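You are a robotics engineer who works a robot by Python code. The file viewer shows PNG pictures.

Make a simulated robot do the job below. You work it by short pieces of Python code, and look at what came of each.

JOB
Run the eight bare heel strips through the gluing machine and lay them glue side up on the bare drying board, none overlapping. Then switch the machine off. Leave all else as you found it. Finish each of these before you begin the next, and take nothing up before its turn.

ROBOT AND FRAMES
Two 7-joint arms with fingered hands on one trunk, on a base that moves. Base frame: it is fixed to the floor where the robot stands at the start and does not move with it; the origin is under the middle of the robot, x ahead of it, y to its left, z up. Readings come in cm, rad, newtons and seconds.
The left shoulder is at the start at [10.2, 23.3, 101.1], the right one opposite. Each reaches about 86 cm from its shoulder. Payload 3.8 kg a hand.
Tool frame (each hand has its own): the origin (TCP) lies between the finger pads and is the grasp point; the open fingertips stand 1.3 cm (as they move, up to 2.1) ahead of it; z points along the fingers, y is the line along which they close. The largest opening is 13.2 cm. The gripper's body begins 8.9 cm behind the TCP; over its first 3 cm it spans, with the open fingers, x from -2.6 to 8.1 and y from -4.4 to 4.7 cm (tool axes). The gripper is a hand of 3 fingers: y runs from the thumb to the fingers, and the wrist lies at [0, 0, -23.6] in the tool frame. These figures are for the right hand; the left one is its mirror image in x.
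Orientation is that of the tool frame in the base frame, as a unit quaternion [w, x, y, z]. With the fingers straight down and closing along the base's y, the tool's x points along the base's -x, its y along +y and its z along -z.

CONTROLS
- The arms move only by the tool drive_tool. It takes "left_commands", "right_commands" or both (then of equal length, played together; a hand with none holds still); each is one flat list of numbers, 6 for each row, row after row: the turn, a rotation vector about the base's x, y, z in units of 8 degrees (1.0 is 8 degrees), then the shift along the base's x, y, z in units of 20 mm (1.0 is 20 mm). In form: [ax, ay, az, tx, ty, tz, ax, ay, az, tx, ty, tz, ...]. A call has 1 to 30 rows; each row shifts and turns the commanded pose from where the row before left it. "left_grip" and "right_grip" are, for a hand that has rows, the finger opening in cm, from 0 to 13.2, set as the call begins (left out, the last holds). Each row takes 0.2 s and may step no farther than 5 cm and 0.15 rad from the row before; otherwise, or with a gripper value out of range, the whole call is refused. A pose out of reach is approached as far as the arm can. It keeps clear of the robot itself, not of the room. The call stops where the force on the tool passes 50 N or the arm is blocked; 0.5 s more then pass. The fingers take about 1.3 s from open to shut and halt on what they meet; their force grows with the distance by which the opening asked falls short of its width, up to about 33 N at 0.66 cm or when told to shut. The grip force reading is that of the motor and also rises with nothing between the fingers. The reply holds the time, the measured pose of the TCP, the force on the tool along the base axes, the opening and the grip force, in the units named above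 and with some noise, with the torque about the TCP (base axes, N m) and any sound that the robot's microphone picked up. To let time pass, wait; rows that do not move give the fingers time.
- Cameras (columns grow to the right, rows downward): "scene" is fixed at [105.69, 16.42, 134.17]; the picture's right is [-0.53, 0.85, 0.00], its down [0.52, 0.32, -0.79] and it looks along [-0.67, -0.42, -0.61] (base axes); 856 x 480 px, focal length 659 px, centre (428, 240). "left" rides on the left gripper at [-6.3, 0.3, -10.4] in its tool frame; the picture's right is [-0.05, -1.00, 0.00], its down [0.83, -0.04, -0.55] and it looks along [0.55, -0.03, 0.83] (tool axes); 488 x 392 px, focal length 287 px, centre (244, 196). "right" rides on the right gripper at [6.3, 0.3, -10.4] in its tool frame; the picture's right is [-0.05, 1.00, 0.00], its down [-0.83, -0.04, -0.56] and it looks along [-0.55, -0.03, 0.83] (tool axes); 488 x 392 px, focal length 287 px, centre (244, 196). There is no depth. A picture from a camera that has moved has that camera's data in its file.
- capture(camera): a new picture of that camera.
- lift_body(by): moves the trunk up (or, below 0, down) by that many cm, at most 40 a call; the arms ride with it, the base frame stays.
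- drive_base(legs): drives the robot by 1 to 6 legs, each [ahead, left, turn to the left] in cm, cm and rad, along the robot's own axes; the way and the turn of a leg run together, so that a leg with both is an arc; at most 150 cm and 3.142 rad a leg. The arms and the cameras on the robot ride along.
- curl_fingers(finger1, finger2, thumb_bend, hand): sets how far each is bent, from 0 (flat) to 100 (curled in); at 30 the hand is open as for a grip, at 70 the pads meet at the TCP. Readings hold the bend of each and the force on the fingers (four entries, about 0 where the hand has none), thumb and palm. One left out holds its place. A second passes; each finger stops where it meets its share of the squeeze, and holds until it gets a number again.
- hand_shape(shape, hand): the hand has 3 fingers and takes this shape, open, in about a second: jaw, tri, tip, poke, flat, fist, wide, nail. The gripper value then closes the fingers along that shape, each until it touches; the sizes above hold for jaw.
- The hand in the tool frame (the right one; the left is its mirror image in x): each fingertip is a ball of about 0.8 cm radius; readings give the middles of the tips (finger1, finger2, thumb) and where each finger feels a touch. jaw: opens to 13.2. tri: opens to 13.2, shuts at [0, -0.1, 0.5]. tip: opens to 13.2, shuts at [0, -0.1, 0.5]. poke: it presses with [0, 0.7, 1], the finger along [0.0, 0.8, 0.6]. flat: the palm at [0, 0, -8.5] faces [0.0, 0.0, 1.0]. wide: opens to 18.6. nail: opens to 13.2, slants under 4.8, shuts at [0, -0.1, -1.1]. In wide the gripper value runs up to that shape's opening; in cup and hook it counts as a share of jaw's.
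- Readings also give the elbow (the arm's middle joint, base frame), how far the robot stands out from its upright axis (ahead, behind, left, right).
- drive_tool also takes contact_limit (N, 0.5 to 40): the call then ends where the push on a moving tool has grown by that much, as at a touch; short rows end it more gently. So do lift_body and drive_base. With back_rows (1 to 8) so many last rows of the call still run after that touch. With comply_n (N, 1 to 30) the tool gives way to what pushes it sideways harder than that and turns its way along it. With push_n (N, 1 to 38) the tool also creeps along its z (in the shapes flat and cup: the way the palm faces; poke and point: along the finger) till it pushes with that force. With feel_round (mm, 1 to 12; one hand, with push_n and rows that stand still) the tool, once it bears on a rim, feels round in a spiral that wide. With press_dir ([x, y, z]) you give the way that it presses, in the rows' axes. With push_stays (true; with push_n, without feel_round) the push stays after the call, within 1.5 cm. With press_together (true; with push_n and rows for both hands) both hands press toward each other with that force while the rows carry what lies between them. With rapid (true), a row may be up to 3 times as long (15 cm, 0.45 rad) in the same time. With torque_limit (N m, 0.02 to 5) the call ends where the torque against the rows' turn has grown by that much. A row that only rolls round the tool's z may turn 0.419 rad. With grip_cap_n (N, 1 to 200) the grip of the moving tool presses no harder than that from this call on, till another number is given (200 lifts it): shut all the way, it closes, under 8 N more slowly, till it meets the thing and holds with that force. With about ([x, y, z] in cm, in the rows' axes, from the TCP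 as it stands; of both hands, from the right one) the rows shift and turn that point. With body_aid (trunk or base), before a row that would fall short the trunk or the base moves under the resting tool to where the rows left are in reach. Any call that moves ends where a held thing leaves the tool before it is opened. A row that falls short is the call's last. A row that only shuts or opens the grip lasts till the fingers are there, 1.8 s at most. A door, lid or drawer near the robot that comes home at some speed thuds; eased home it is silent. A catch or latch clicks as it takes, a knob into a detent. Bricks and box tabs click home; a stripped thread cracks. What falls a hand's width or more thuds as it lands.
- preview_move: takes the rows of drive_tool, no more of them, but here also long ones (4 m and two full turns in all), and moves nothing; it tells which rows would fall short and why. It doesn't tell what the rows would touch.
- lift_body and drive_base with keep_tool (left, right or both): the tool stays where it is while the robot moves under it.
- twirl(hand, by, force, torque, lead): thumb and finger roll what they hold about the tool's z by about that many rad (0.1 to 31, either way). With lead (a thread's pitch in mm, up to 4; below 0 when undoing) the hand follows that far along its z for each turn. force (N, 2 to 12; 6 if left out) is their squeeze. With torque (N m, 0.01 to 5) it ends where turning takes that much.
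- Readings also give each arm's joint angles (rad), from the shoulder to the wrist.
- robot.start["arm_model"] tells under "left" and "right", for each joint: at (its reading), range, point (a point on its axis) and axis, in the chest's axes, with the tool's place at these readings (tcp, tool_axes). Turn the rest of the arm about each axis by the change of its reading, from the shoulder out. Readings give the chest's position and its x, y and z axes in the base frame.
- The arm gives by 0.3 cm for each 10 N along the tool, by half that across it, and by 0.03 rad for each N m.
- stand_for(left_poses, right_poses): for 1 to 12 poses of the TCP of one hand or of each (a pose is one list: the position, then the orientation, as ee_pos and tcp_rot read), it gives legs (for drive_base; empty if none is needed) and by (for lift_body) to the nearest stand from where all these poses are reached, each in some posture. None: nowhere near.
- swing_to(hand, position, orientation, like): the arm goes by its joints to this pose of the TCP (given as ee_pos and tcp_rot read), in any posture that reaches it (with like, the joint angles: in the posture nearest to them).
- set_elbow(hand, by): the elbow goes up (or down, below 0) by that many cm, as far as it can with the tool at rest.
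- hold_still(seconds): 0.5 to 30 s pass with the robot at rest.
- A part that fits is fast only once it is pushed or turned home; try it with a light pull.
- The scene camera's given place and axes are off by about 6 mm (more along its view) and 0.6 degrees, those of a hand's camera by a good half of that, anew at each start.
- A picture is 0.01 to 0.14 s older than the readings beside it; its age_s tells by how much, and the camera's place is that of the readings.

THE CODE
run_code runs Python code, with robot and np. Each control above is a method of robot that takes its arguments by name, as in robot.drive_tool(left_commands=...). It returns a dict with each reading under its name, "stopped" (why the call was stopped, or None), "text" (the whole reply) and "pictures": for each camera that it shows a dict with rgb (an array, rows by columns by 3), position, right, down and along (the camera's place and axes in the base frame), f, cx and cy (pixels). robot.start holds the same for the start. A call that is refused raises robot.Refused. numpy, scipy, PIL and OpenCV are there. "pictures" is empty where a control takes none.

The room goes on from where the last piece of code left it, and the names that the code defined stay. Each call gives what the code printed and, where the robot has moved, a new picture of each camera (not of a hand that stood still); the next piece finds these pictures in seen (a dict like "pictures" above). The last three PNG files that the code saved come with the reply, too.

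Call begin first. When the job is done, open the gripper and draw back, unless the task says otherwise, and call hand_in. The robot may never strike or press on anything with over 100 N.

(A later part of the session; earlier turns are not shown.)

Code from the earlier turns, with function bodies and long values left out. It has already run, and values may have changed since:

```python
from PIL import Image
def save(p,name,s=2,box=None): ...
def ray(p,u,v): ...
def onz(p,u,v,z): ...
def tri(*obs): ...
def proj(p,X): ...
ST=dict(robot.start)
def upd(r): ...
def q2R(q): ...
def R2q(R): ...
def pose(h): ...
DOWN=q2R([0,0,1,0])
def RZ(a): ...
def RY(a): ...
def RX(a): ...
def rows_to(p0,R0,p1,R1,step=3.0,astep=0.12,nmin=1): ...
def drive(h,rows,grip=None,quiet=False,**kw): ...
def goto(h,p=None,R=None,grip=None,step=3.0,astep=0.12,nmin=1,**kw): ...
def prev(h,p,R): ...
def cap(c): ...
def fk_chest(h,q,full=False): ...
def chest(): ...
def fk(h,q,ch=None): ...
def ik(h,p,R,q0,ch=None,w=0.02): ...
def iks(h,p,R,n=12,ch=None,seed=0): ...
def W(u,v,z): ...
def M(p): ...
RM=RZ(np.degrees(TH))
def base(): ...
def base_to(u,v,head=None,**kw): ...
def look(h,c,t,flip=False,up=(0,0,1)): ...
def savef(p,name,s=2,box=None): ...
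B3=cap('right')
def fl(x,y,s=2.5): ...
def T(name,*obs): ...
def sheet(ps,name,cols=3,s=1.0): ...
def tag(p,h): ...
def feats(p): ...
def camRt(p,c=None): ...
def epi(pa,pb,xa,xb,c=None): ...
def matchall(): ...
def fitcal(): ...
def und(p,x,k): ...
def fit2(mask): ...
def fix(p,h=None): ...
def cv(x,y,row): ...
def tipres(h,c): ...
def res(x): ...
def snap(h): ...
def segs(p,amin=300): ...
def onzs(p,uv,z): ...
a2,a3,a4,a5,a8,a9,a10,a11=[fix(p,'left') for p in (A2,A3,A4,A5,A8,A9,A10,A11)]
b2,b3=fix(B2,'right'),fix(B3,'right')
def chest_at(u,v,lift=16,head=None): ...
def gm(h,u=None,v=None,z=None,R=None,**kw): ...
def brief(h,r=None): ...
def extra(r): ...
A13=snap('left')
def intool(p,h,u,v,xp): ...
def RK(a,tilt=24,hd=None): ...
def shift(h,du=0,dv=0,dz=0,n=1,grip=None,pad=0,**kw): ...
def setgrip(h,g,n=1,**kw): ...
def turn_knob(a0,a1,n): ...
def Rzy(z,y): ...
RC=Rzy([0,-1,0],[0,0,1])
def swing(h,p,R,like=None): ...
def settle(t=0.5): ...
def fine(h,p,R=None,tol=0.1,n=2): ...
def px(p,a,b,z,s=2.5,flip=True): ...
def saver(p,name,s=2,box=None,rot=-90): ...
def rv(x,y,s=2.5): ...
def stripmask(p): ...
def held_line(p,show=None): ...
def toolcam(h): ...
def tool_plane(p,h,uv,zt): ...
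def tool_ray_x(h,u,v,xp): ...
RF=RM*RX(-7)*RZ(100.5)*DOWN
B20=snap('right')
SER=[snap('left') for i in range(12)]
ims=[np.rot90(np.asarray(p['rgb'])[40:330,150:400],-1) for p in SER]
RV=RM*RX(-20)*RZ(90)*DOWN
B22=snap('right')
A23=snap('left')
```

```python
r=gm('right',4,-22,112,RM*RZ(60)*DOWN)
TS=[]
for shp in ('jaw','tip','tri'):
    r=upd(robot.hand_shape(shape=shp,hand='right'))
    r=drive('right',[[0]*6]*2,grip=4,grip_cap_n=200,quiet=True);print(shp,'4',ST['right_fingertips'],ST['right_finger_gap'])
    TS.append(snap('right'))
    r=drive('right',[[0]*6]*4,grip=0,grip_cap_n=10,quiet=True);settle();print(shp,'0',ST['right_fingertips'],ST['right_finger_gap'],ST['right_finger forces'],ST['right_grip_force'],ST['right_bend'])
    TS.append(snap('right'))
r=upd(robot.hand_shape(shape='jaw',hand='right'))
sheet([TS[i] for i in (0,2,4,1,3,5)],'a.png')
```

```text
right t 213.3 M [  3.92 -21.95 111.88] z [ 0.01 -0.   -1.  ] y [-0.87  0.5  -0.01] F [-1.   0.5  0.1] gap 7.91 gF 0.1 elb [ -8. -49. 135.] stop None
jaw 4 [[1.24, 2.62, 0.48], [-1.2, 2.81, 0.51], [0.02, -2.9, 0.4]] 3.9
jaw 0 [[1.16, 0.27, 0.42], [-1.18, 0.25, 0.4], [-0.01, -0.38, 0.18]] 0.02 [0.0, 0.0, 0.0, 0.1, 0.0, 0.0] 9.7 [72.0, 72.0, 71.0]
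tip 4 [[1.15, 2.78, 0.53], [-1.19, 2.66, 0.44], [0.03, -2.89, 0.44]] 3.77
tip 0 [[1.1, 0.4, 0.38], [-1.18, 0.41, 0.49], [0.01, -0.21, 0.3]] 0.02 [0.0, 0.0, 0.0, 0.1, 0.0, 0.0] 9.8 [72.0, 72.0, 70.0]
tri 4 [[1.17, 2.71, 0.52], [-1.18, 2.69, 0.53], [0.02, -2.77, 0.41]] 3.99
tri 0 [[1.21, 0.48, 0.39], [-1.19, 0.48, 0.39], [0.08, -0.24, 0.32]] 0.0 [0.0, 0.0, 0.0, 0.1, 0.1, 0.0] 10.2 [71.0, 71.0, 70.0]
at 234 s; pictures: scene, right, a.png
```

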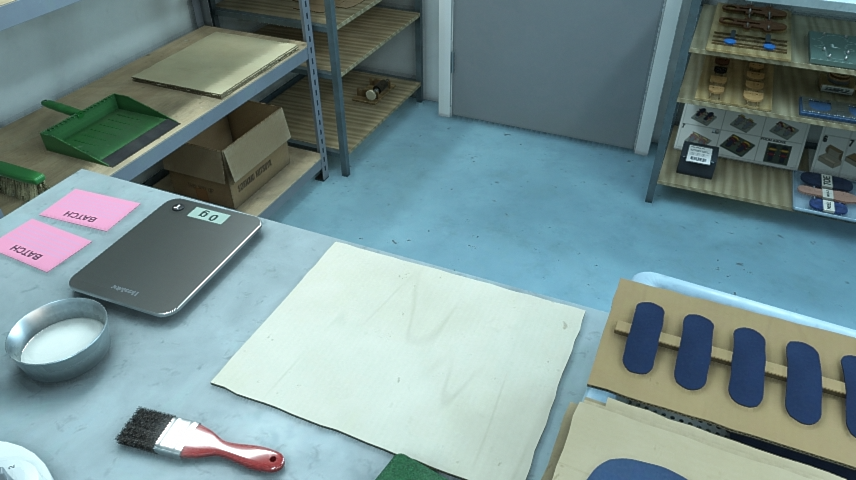

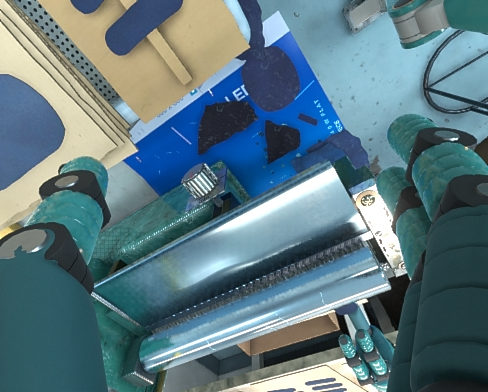

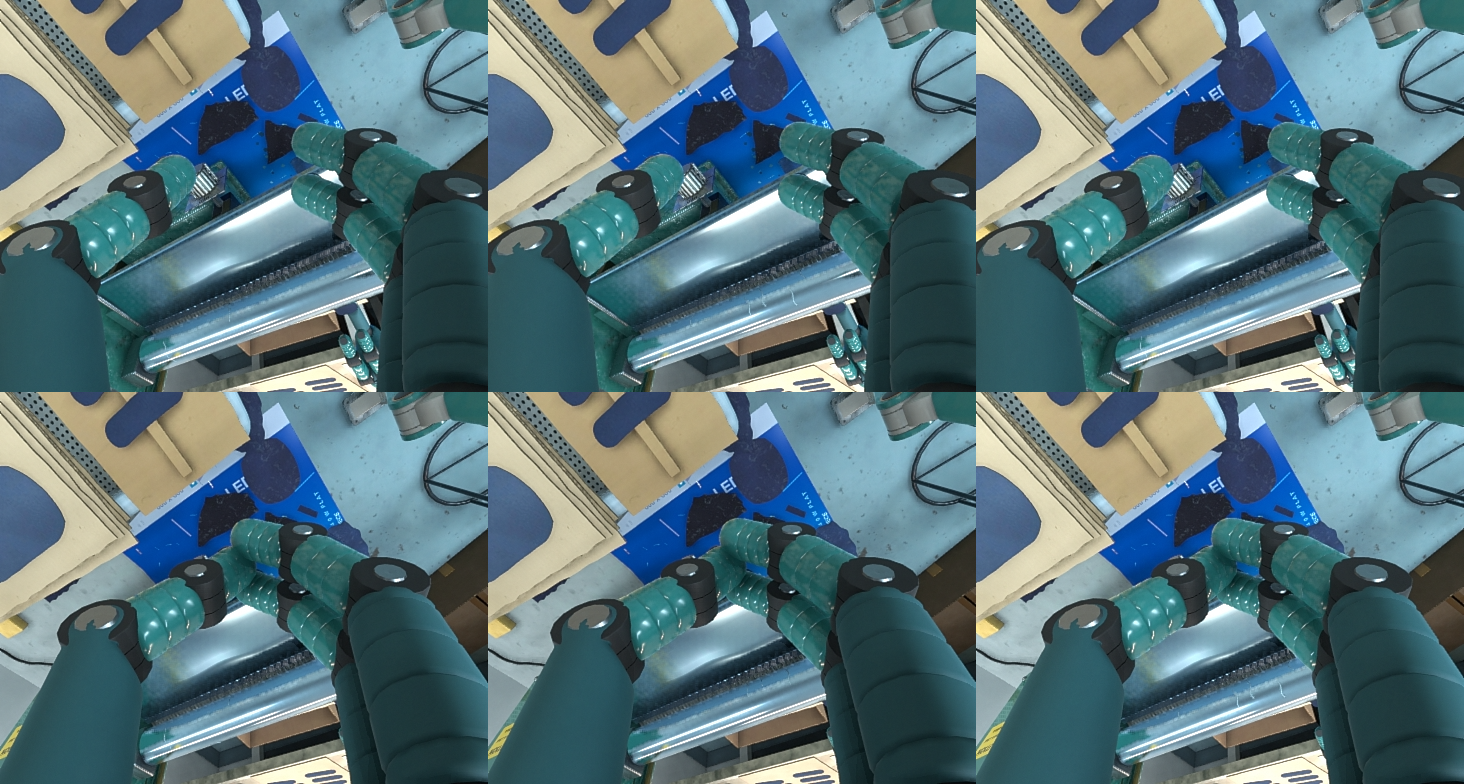

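```python
r=shift('left',dz=-0.5,grip=2.8,pad=1,grip_cap_n=3)
r=shift('left',dz=-0.55,grip=1.6,pad=1)
A24=snap('left')
r=shift('left',dz=-0.35,grip=0.7,pad=1)
A25=snap('left')
r=drive('left',[[0]*6]*4,grip=0);settle()
print(ST['left_fingertips'],ST['left_finger forces'])
A26=snap('left')
def strip_r(ps,name,box=(130,40,400,330),s=2,rot=-1):
    ims=[np.rot90(np.asarray(p['rgb'])[box[1]:box[3],box[0]:box[2]],rot) for p in ps]
    im=Image.fromarray(np.hstack(ims));im.resize((int(im.width*s),int(im.height*s)),Image.LANCZOS).save(name)
strip_r([A24,A25,A26],'a.png')
```

```text
left t 237.3 M [ 8.53 10.73 98.11] z [ 0. -1. -0.] y [ 0. -0.  1.] F [-0.3 -0.8 -0.4] gap 3.22 gF 0.0 elb [-19.  40. 110.] stop None
left t 238.2 M [ 8.41 10.86 97.54] z [ 0. -1. -0.] y [ 0. -0.  1.] F [-0.5 -0.4 -1. ] gap 2.0 gF 2.7 elb [-19.  39. 109.] stop None
left t 239.3 M [ 8.49 10.74 97.29] z [ 0. -1. -0.] y [ 0. -0.  1.] F [-0.3 -0.4  0.2] gap 0.9 gF 3.5 elb [-19.  39. 109.] stop None
left t 240.7 M [ 8.49 10.75 97.3 ] z [ 0. -1. -0.] y [ 0. -0.  1.] F [ 0.4  0.6 -0.6] gap 0.0 gF 3.2 elb [-19.  39. 109.] stop None
[[-1.22, 0.5, 0.63], [1.17, 0.49, 0.72], [-0.01, -0.7, 0.62]] [0.0, 0.1, 0.1, 0.0, 0.0, 0.1]
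at 242 s; pictures: scene, left, a.png
```

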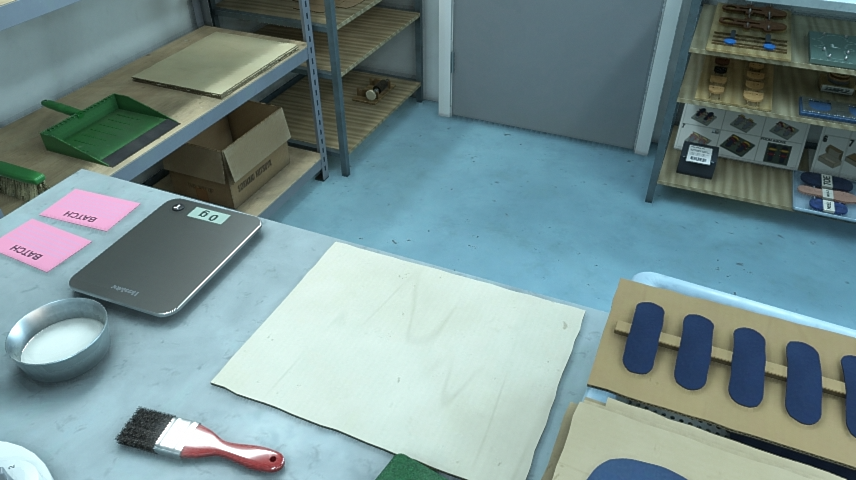

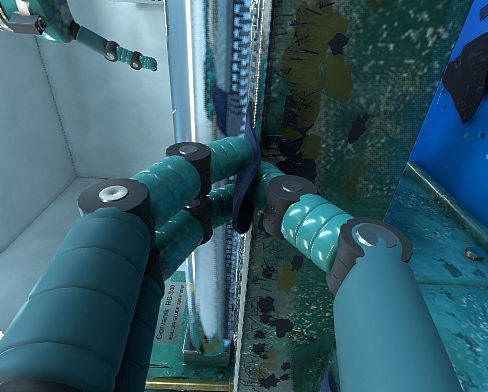

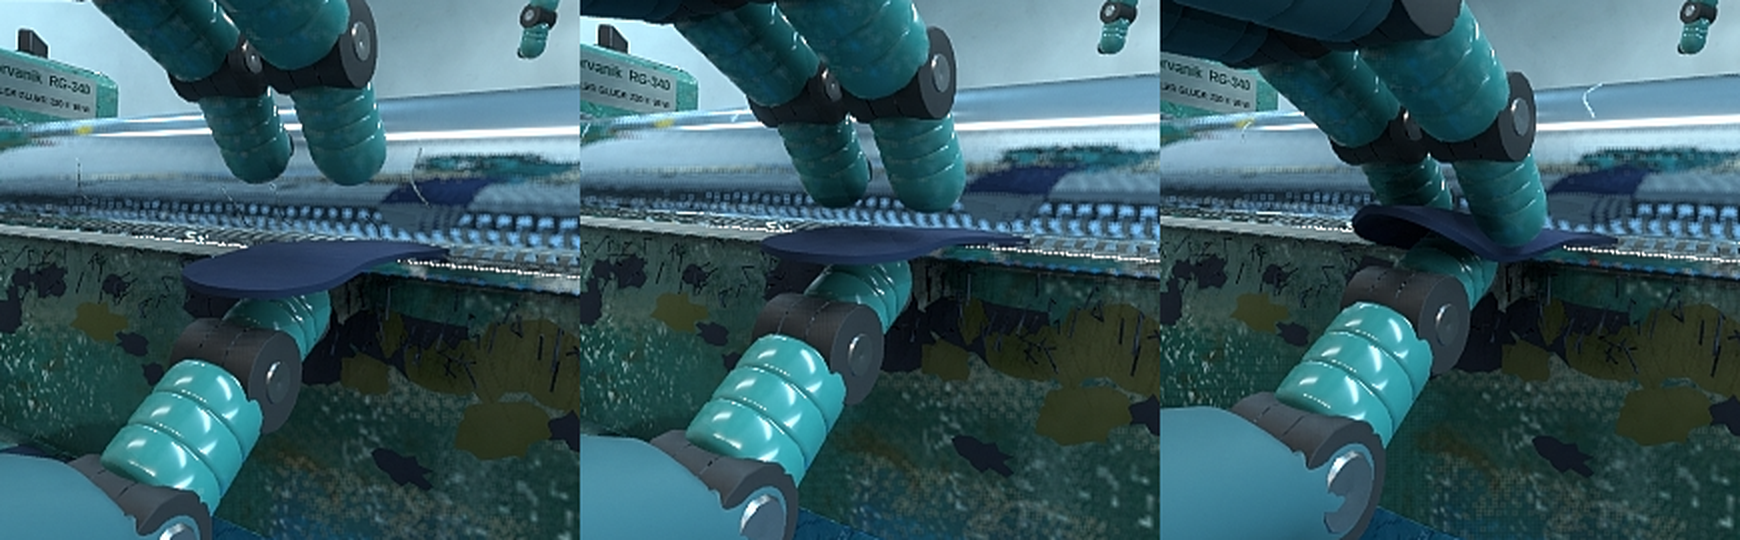

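```python
r=drive('left',[[0]*6]*2,grip=0,grip_cap_n=5);print(ST['left_fingertips'],ST['left_finger forces'])
r=shift('left',dv=2.5,dz=0.5,n=4)
A27=snap('left')
r=shift('left',dv=2.5,dz=2,n=4)
A28=snap('left')
r=shift('left',dv=3,dz=5,n=6)
A29=snap('left');print(ST['left_fingertips'],ST['left_finger forces'])
strip_r([A27,A28,A29],'a.png',(150,20,420,310))
```

```text
left t 244.0 M [ 8.49 10.75 97.3 ] z [ 0. -1. -0.] y [ 0. -0.  1.] F [ 0.9  0.4 -0.7] gap 0.0 gF 5.2 elb [-19.  39. 109.] stop None
[[-1.18, 0.51, 0.67], [1.17, 0.49, 0.72], [-0.01, -0.7, 0.62]] [0.0, 0.0, 0.0, 0.0, 0.0, 0.0]
left t 245.3 M [ 8.53 13.3  97.69] z [ 0. -1. -0.] y [ 0. -0.  1.] F [-0.8  0.6  0.5] gap 0.0 gF 5.2 elb [-19.  39. 110.] stop None
left t 246.6 M [ 8.5  15.93 99.78] z [ 0. -1. -0.] y [ 0. -0.  1.] F [ 0.3 -0.4  0.8] gap 0.0 gF 5.1 elb [-19.  40. 111.] stop None
left t 248.5 M [  8.42  18.8  104.75] z [ 0. -1. -0.] y [ 0. -0.  1.] F [ 0.6  0.6 -0.2] gap 0.0 gF 4.9 elb [-20.  41. 113.] stop None
[[-1.18, 0.51, 0.67], [1.15, 0.42, 0.71], [-0.01, -0.7, 0.62]] [0.0, 0.0, 0.0, 0.0, 0.0, 0.1]
at 249 s; pictures: scene, left, a.png
```

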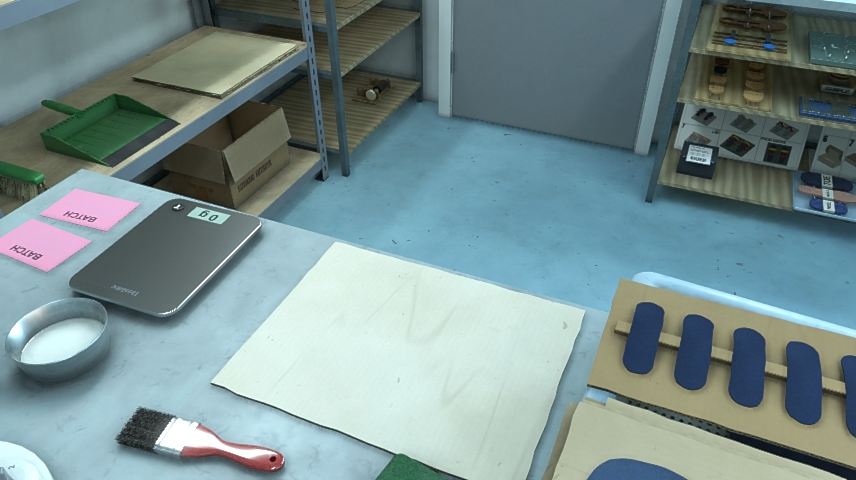

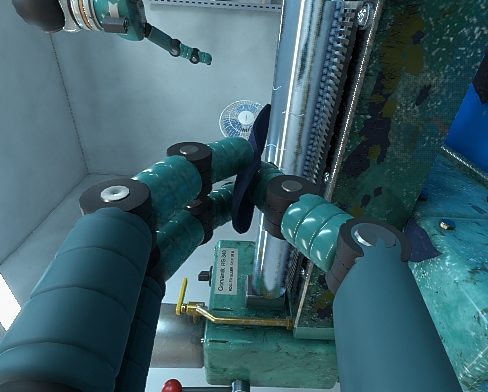

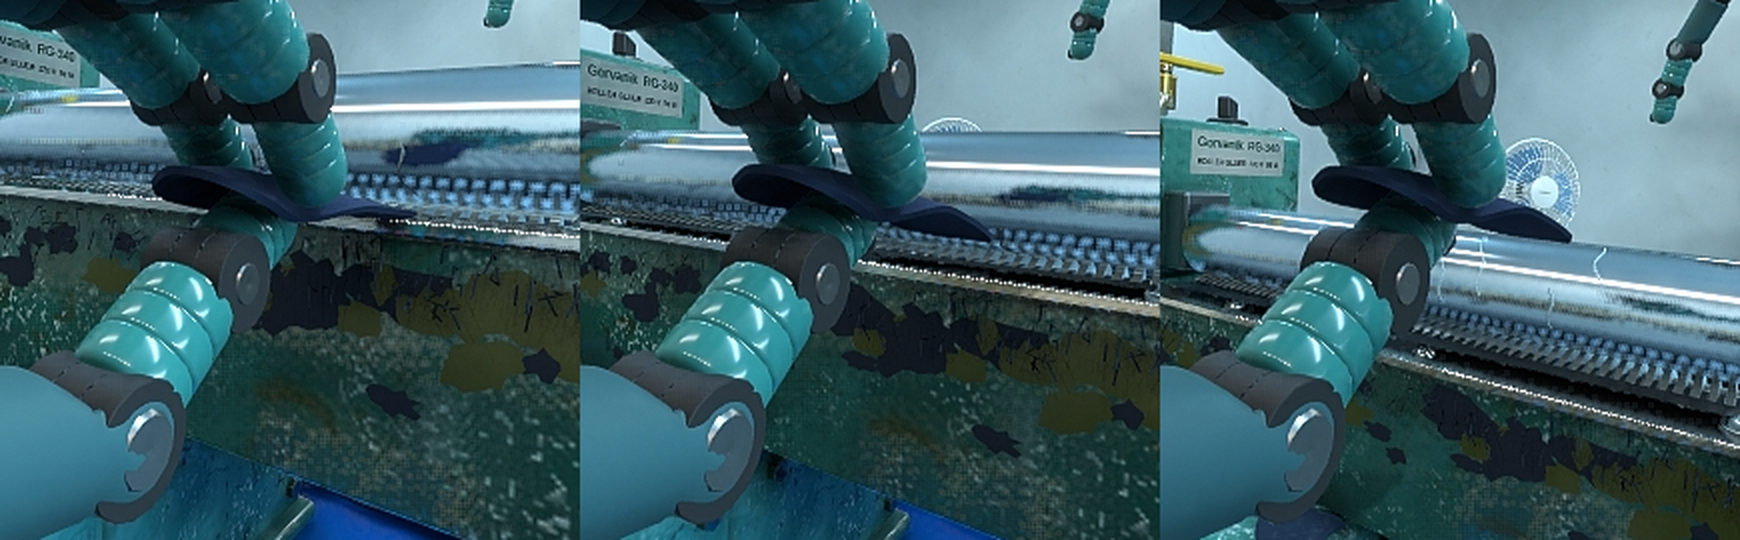

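```python
r=gm('left',8,14,112,RC,step=2)
def roll(h,deg,n):
    z=pose(h)[1].apply([0,0,1]);return drive(h,[[float(x) for x in z*deg/8/n]+[0,0,0]]*n)
r=roll('left',180,14)
print(ST['left_joint angles'])
RC2=Rzy([0,-1,0],[0,0,-1])
r=gm('left',6,-2,110,RC2,step=2)
A30=snap('left')
p,R=look('right',W(4,-24,128),W(6,-6,109),flip=True);print(M(p));prev('right',p,R)
```

```text
left t 252.1 M [  8.07  14.08 112.07] z [ 0. -1. -0.] y [ 0. -0.  1.] F [-0.   0.5 -0.3] gap 0.0 gF 4.7 elb [-21.  41. 117.] stop None
left t 255.3 M [  8.05  14.11 112.07] z [ 0.01 -1.   -0.  ] y [-0.  0. -1.] F [0.1 0.1 1.1] gap 0.0 gF 5.1 elb [-21.  40. 107.] stop None
[0.651, 1.201, -0.152, 1.492, -0.396, 1.403, -1.34]
left t 257.6 M [  6.    -1.99 109.87] z [-0. -1. -0.] y [-0.  0. -1.] F [-0.2 -0.1  0.4] gap 0.0 gF 5.3 elb [-18.  37. 103.] stop None
[  5.04 -15.98 118.94]
every row is in reach
right fingertips at the last pose, as now bent (base frame): [[32.6, 52.0, 118.3], [32.3, 54.4, 118.7], [47.2, 54.3, 118.6]]
at 258 s; pictures: scene, left
```

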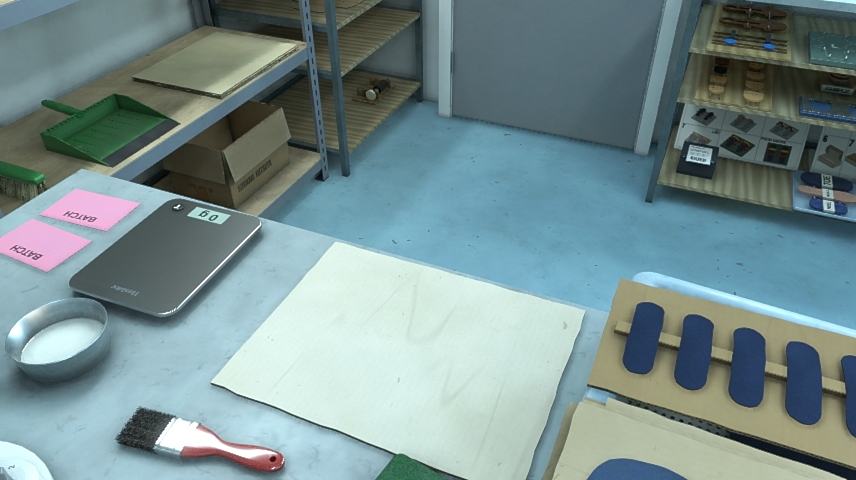

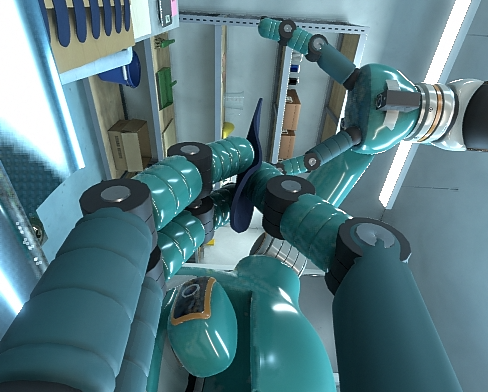

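```python
p,R=look('right',W(5,-21,125),W(6,-7,109.5),flip=True);print(M(p))
r=goto('right',p,R)
B23=snap('right');savef(B23,'a.png',5,(140,90,350,300))
```

```text
[  5.71 -13.18 115.73]
right t 261.4 M [  5.79 -13.39 115.72] z [ 0.01  0.15 -0.99] y [-1.    0.02 -0.  ] F [ 0.3 -0.4  1.1] gap 13.06 gF 0.1 elb [ -6. -44. 135.] stop None
at 262 s; pictures: scene, right, a.png
```

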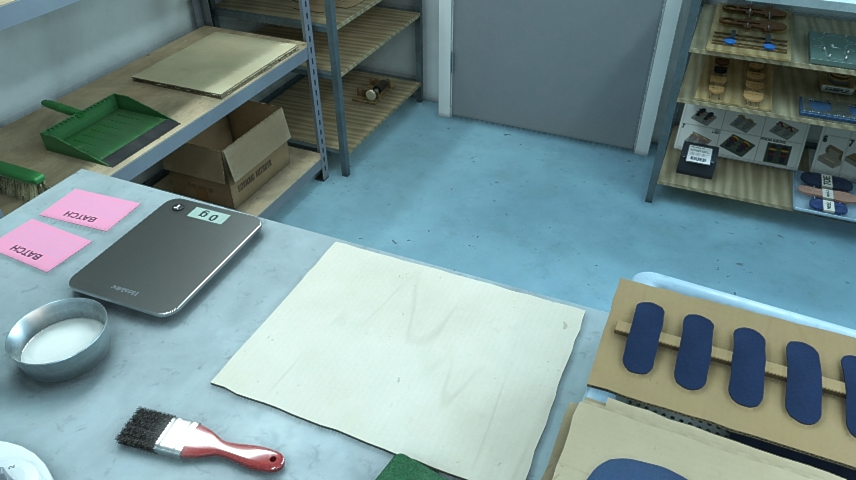

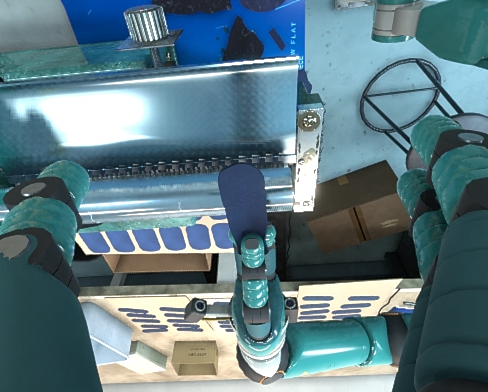

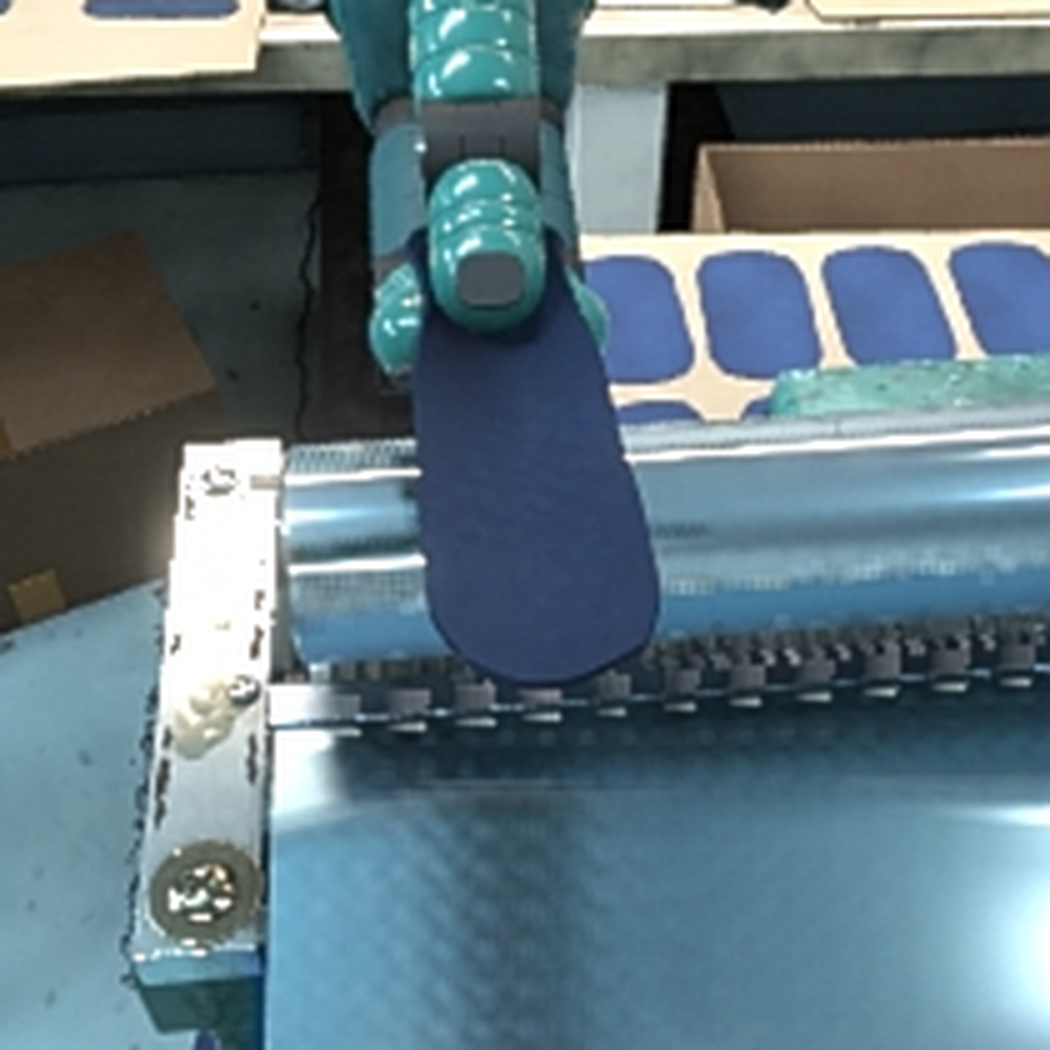

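```python
r=gm('right',5,-18,116)
r=gm('left',8,20,112,RC2,step=2)
p,R=look('right',W(1.0,-12,108),W(1.0,1,97),flip=True);print(M(p),R.apply([0,0,1]))
p,R=look('right',W(-6,-9,113),W(1.5,1.5,97),flip=True);print(M(p),R.apply([0,0,1]));prev('right',p,R)
p2,R2=look('right',W(1,-3,118),W(1,3.5,97),flip=True);print(M(p2),R2.apply([0,0,1]));prev('right',p2,R2)
save(B20,'a.png',8,(230,290,380,350))
savef(B3,'b.png',12,(235,140,315,185))
```

```text
right t 264.4 M [  5.17 -18.02 116.11] z [ 0.01  0.15 -0.99] y [-1.    0.02 -0.  ] F [ 0.2 -0.   0.5] gap 13.06 gF 0.0 elb [ -7. -48. 135.] stop None
left t 267.3 M [  7.92  19.82 112.19] z [ 0. -1. -0.] y [-0.  0. -1.] F [-0.   0.4 -1.1] gap 0.0 gF 5.3 elb [-22.  40. 108.] stop None
[ 1.15 -2.99 99.86] [-0.04  0.27 -0.96]
[ -1.63  -3.14 103.3 ] [ 0.04  0.08 -1.  ]
every row is in reach
right fingertips at the last pose, as now bent (base frame): [[24.0, 67.6, 102.7], [24.9, 69.8, 102.9], [38.0, 62.5, 102.9]]
[  1.15   0.21 106.29] [ 0.04 -0.28 -0.96]
every row is in reach
right fingertips at the last pose, as now bent (base frame): [[26.5, 66.7, 106.2], [26.0, 69.0, 105.5], [40.9, 70.6, 105.7]]
at 267 s; pictures: scene, right, left, a.png, b.png
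```

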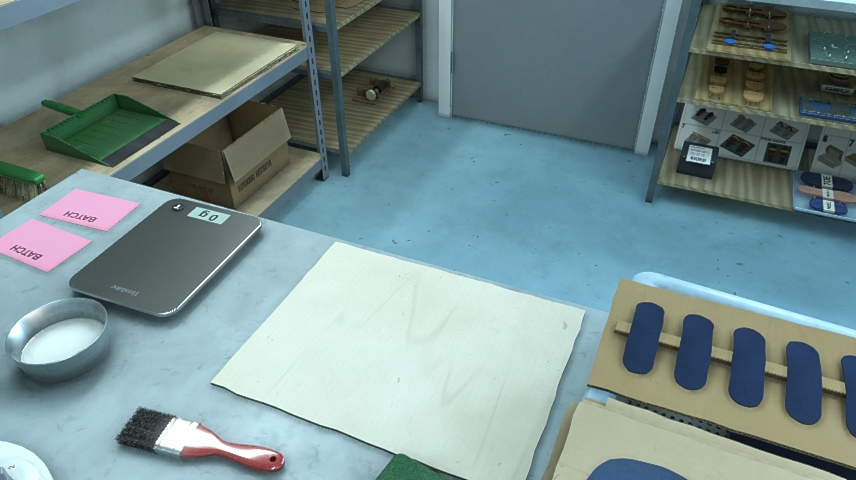

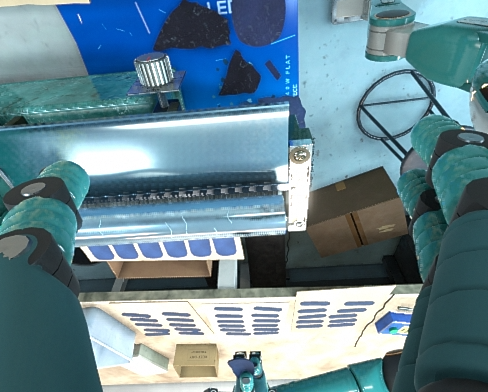

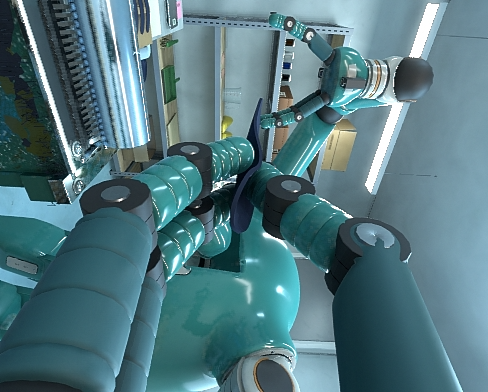

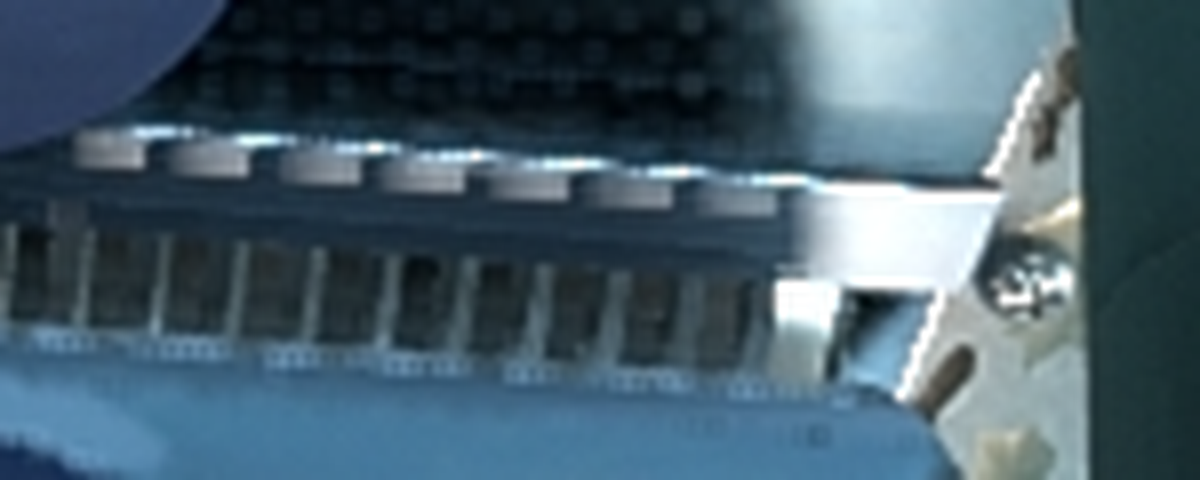

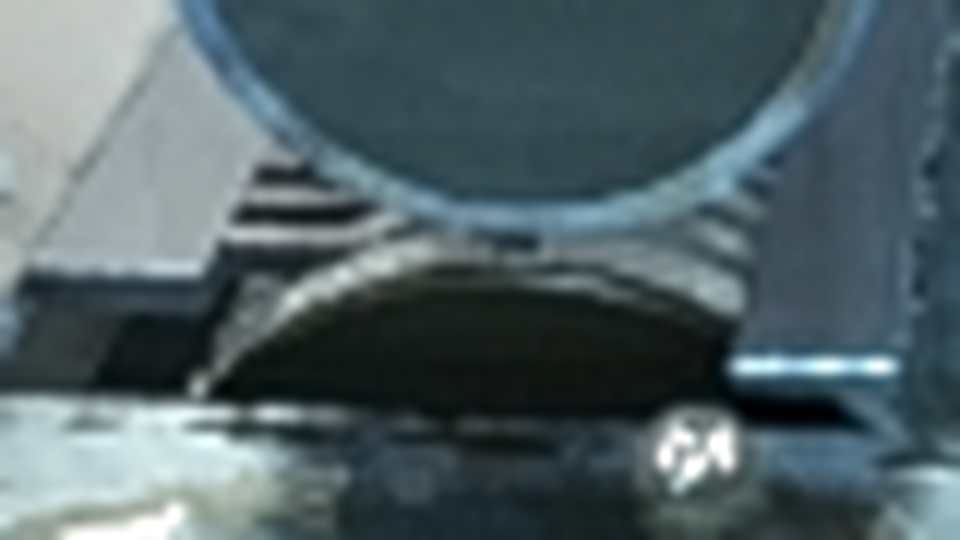

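```python
p2,R2=look('right',W(0.8,-2,119),W(0.8,3.5,97),flip=True)
r=goto('right',p2+[0,0,3],R2);r=goto('right',p2,R2)
B24=snap('right');savef(B24,'a.png',7,(170,130,320,260))
p,R=look('right',W(14,-10,126),W(38,3,111),flip=True);print(M(p),R.apply([0,0,1]));prev('right',p,R)
```

```text
right t 271.9 M [  0.79   0.69 110.24] z [ 0.   -0.34 -0.94] y [-1.   -0.05  0.02] F [-0.1  0.1 -0.3] gap 13.05 gF 0.0 elb [ -8. -20. 133.] stop None
right t 273.3 M [  0.93   0.57 107.11] z [-0.01 -0.34 -0.94] y [-1.   -0.04  0.03] F [ 0.5 -0.5  0.6] gap 13.05 gF 0.2 elb [ -7. -20. 131.] stop None
[ 23.26  -5.16 119.8 ] [ 0.37  0.27 -0.89]
every row is in reach
right fingertips at the last pose, as now bent (base frame): [[51.1, 72.0, 118.5], [52.7, 73.4, 119.6], [61.2, 61.1, 119.5]]
at 274 s; pictures: scene, right, a.png
```

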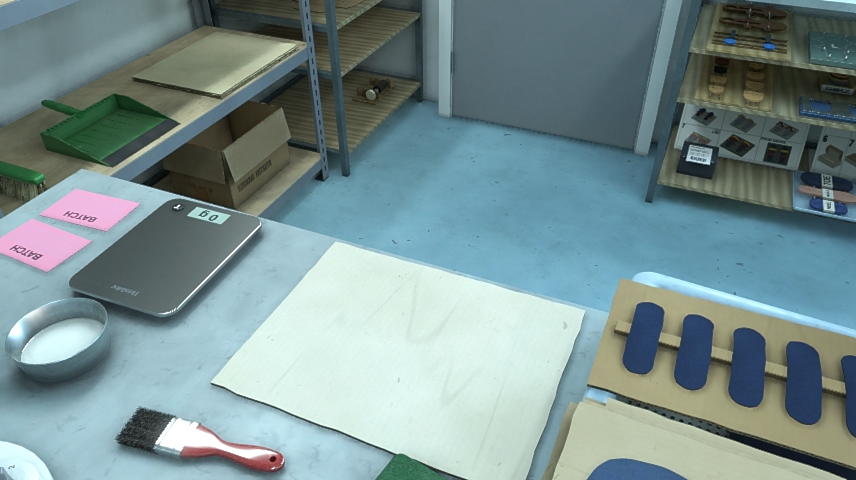

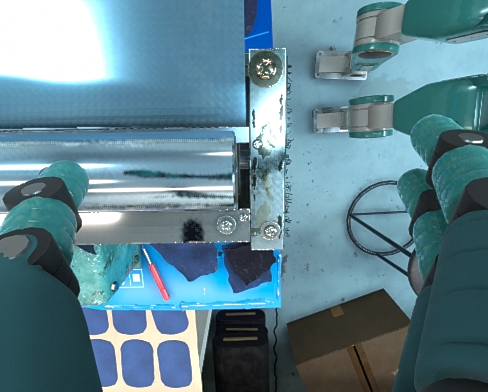

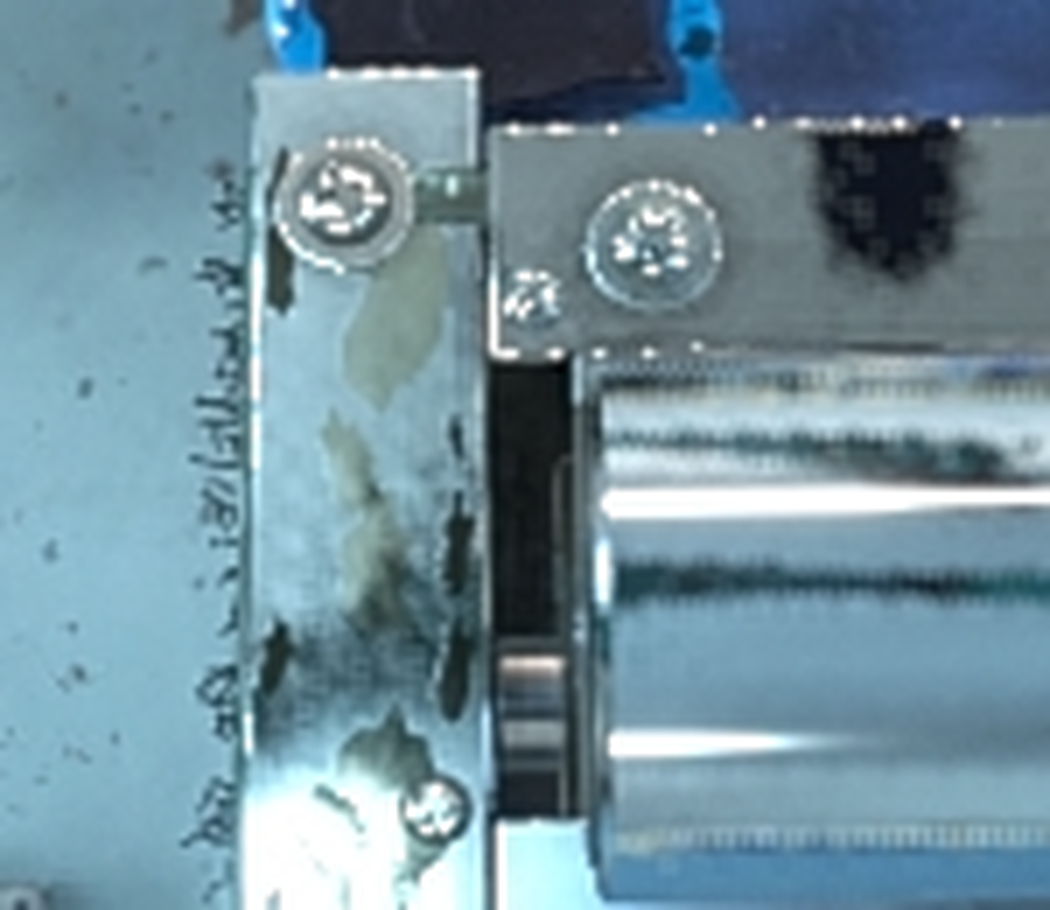

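```python
r=gm('right',2,-8,118,RM*RZ(60)*DOWN)
p,R=look('right',W(14,-10,126),W(38,3,111),flip=True)
r=goto('right',p,R)
B25=snap('right');savef(B25,'a.png',5,(130,100,360,300))
p,R=look('right',W(17,-4,117),W(38,3,111),flip=True);print(M(p),R.apply([0,0,1]));prev('right',p,R)
r=goto('right',p,R)
B26=snap('right');savef(B26,'b.png',5,(130,100,360,300))
```

```text
right t 277.6 M [  2.12  -8.19 118.  ] z [-0. -0. -1.] y [-0.87  0.5  -0.  ] F [ 0.4  0.6 -0.1] gap 13.05 gF 0.1 elb [ -7. -36. 139.] stop None
right t 279.9 M [ 23.22  -5.01 119.85] z [ 0.41  0.22 -0.88] y [-0.52  0.86 -0.03] F [-0.4  0.2 -0.1] gap 13.05 gF 0.1 elb [ -6. -33. 136.] stop None
[ 28.06  -0.47 113.44] [ 0.59  0.29 -0.75]
every row is in reach
right fingertips at the last pose, as now bent (base frame): [[56.5, 78.3, 112.0], [58.0, 79.3, 113.5], [64.2, 65.7, 113.2]]
right t 282.0 M [ 28.13  -0.4  113.28] z [ 0.62  0.21 -0.76] y [-0.36  0.93 -0.03] F [-0.2  0.1  0.1] gap 13.05 gF 0.1 elb [ -5. -29. 133.] stop None
at 282 s; pictures: scene, right, a.png, b.png
```

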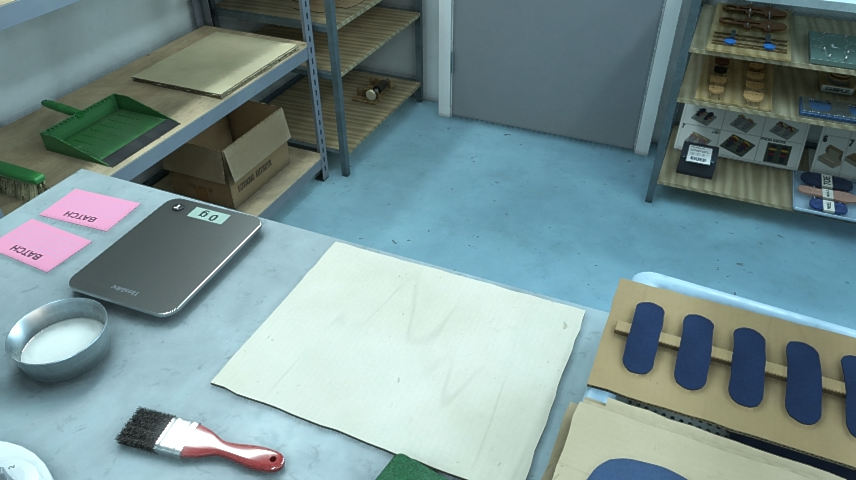

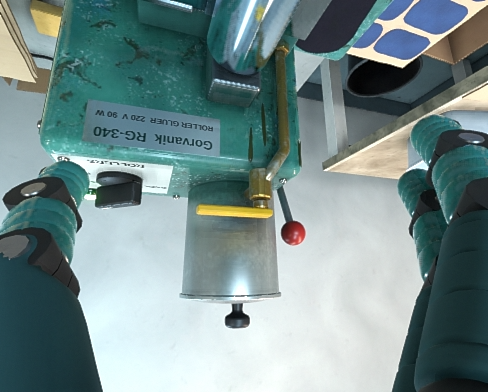

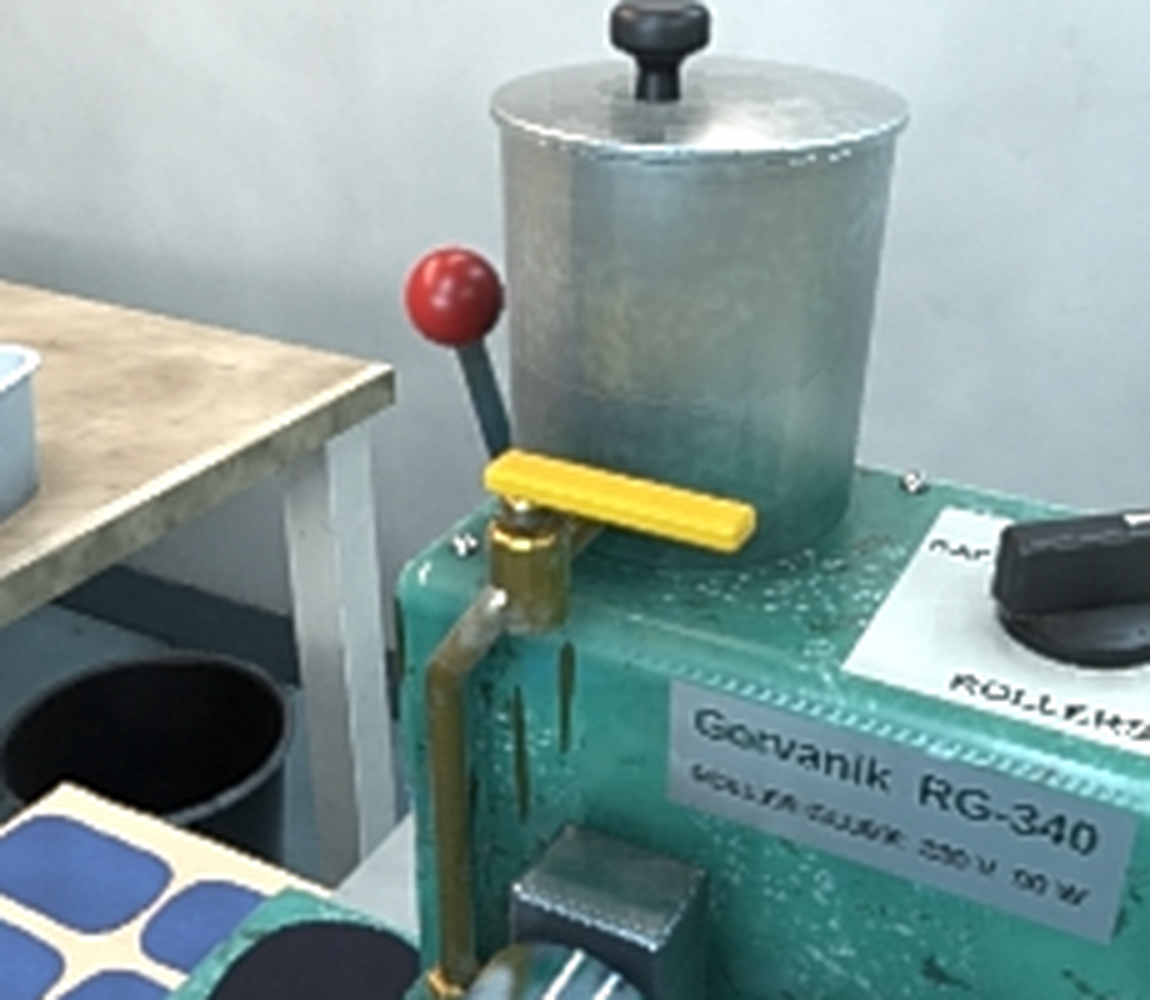

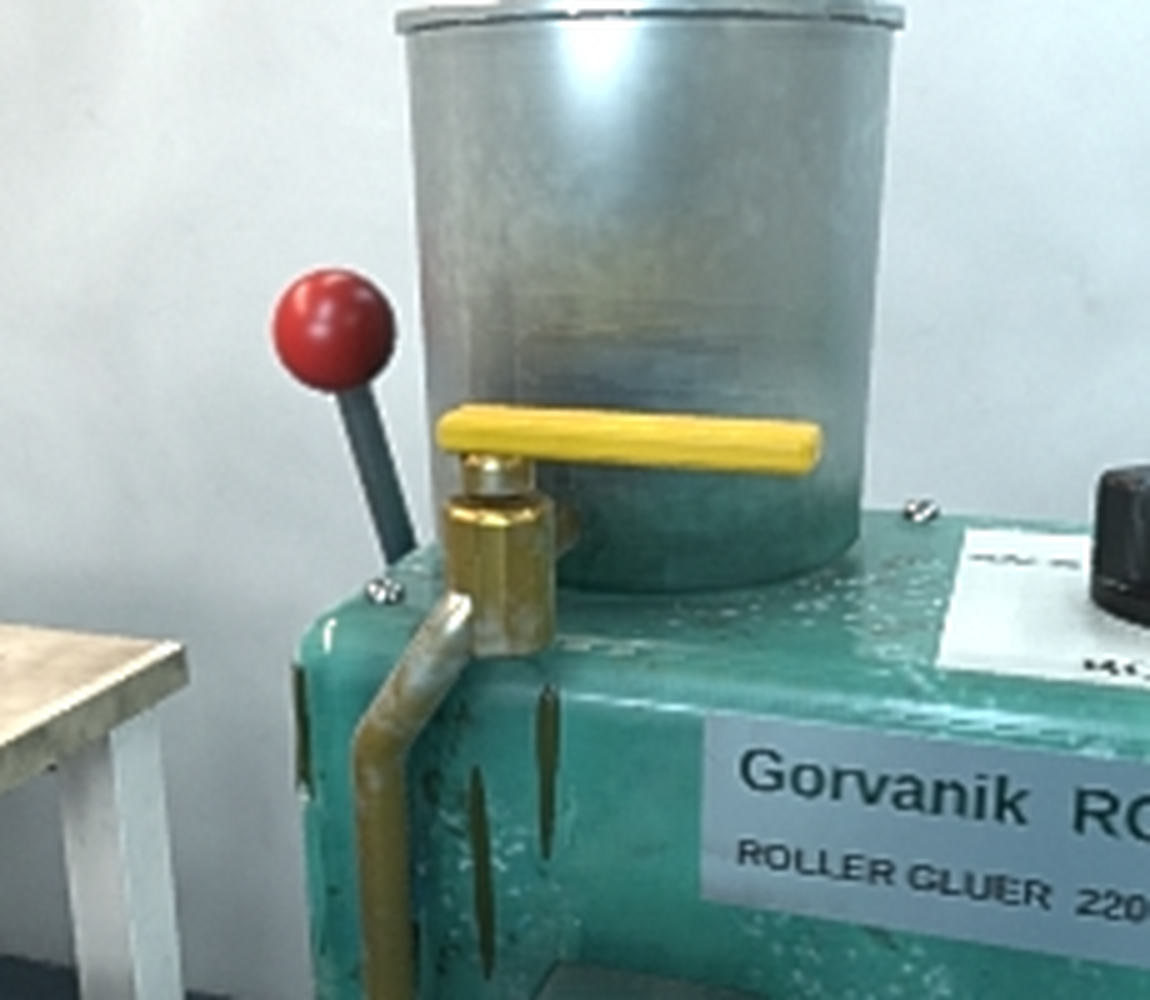

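```python
def f5(x,y,x1=360,y1=300,s=5): return (x1-x/s,y1-y/s)
T('handle end',(B25,*f5(745,527)),(B26,*f5(815,447)),(A13,386/2.5,219/2.5))
T('handle tail',(B25,*f5(498,470)),(B26,*f5(448,428)),(A13,201/2.5,212/2.5))
T('stem',(B25,*f5(525,517)),(B26,*f5(497,475)))
T('tank knob',(B25,*f5(660,22)),(b3,*fl(598,12)),(a11,54,81))
r=gm('right',12,-10,118)
r=upd(robot.hand_shape(shape='poke',hand='right'))
print(ST['right_fingertips'],ST['right_bend'])
B27=snap('right');A31=snap('left');savef(B27,'a.png',2);saver(A31,'b.png',3,(200,0,488,250),90)
```

```text
handle end [ 38.14  -0.76 112.26] [0.18, 0.15, 0.06]
handle tail [ 38.03   5.01 112.25] [0.27, 0.13, 0.17]
stem [ 36.61   3.52 111.98] [0.15, 0.15]
tank knob [ 43.18   3.85 120.81] [0.29, 0.1, 0.33]
right t 286.0 M [ 11.92 -10.3  118.07] z [ 0.62  0.21 -0.75] y [-0.36  0.93 -0.03] F [ 0.1 -0.3  0. ] gap 13.05 gF 0.0 elb [-13. -42. 144.] stop None
[[1.13, 1.54, -1.84], [-1.19, 1.56, -1.8], [-0.02, 2.67, -1.49]] [73.0, 73.0, 100.0]
at 288 s; pictures: scene, right, a.png, b.png
```

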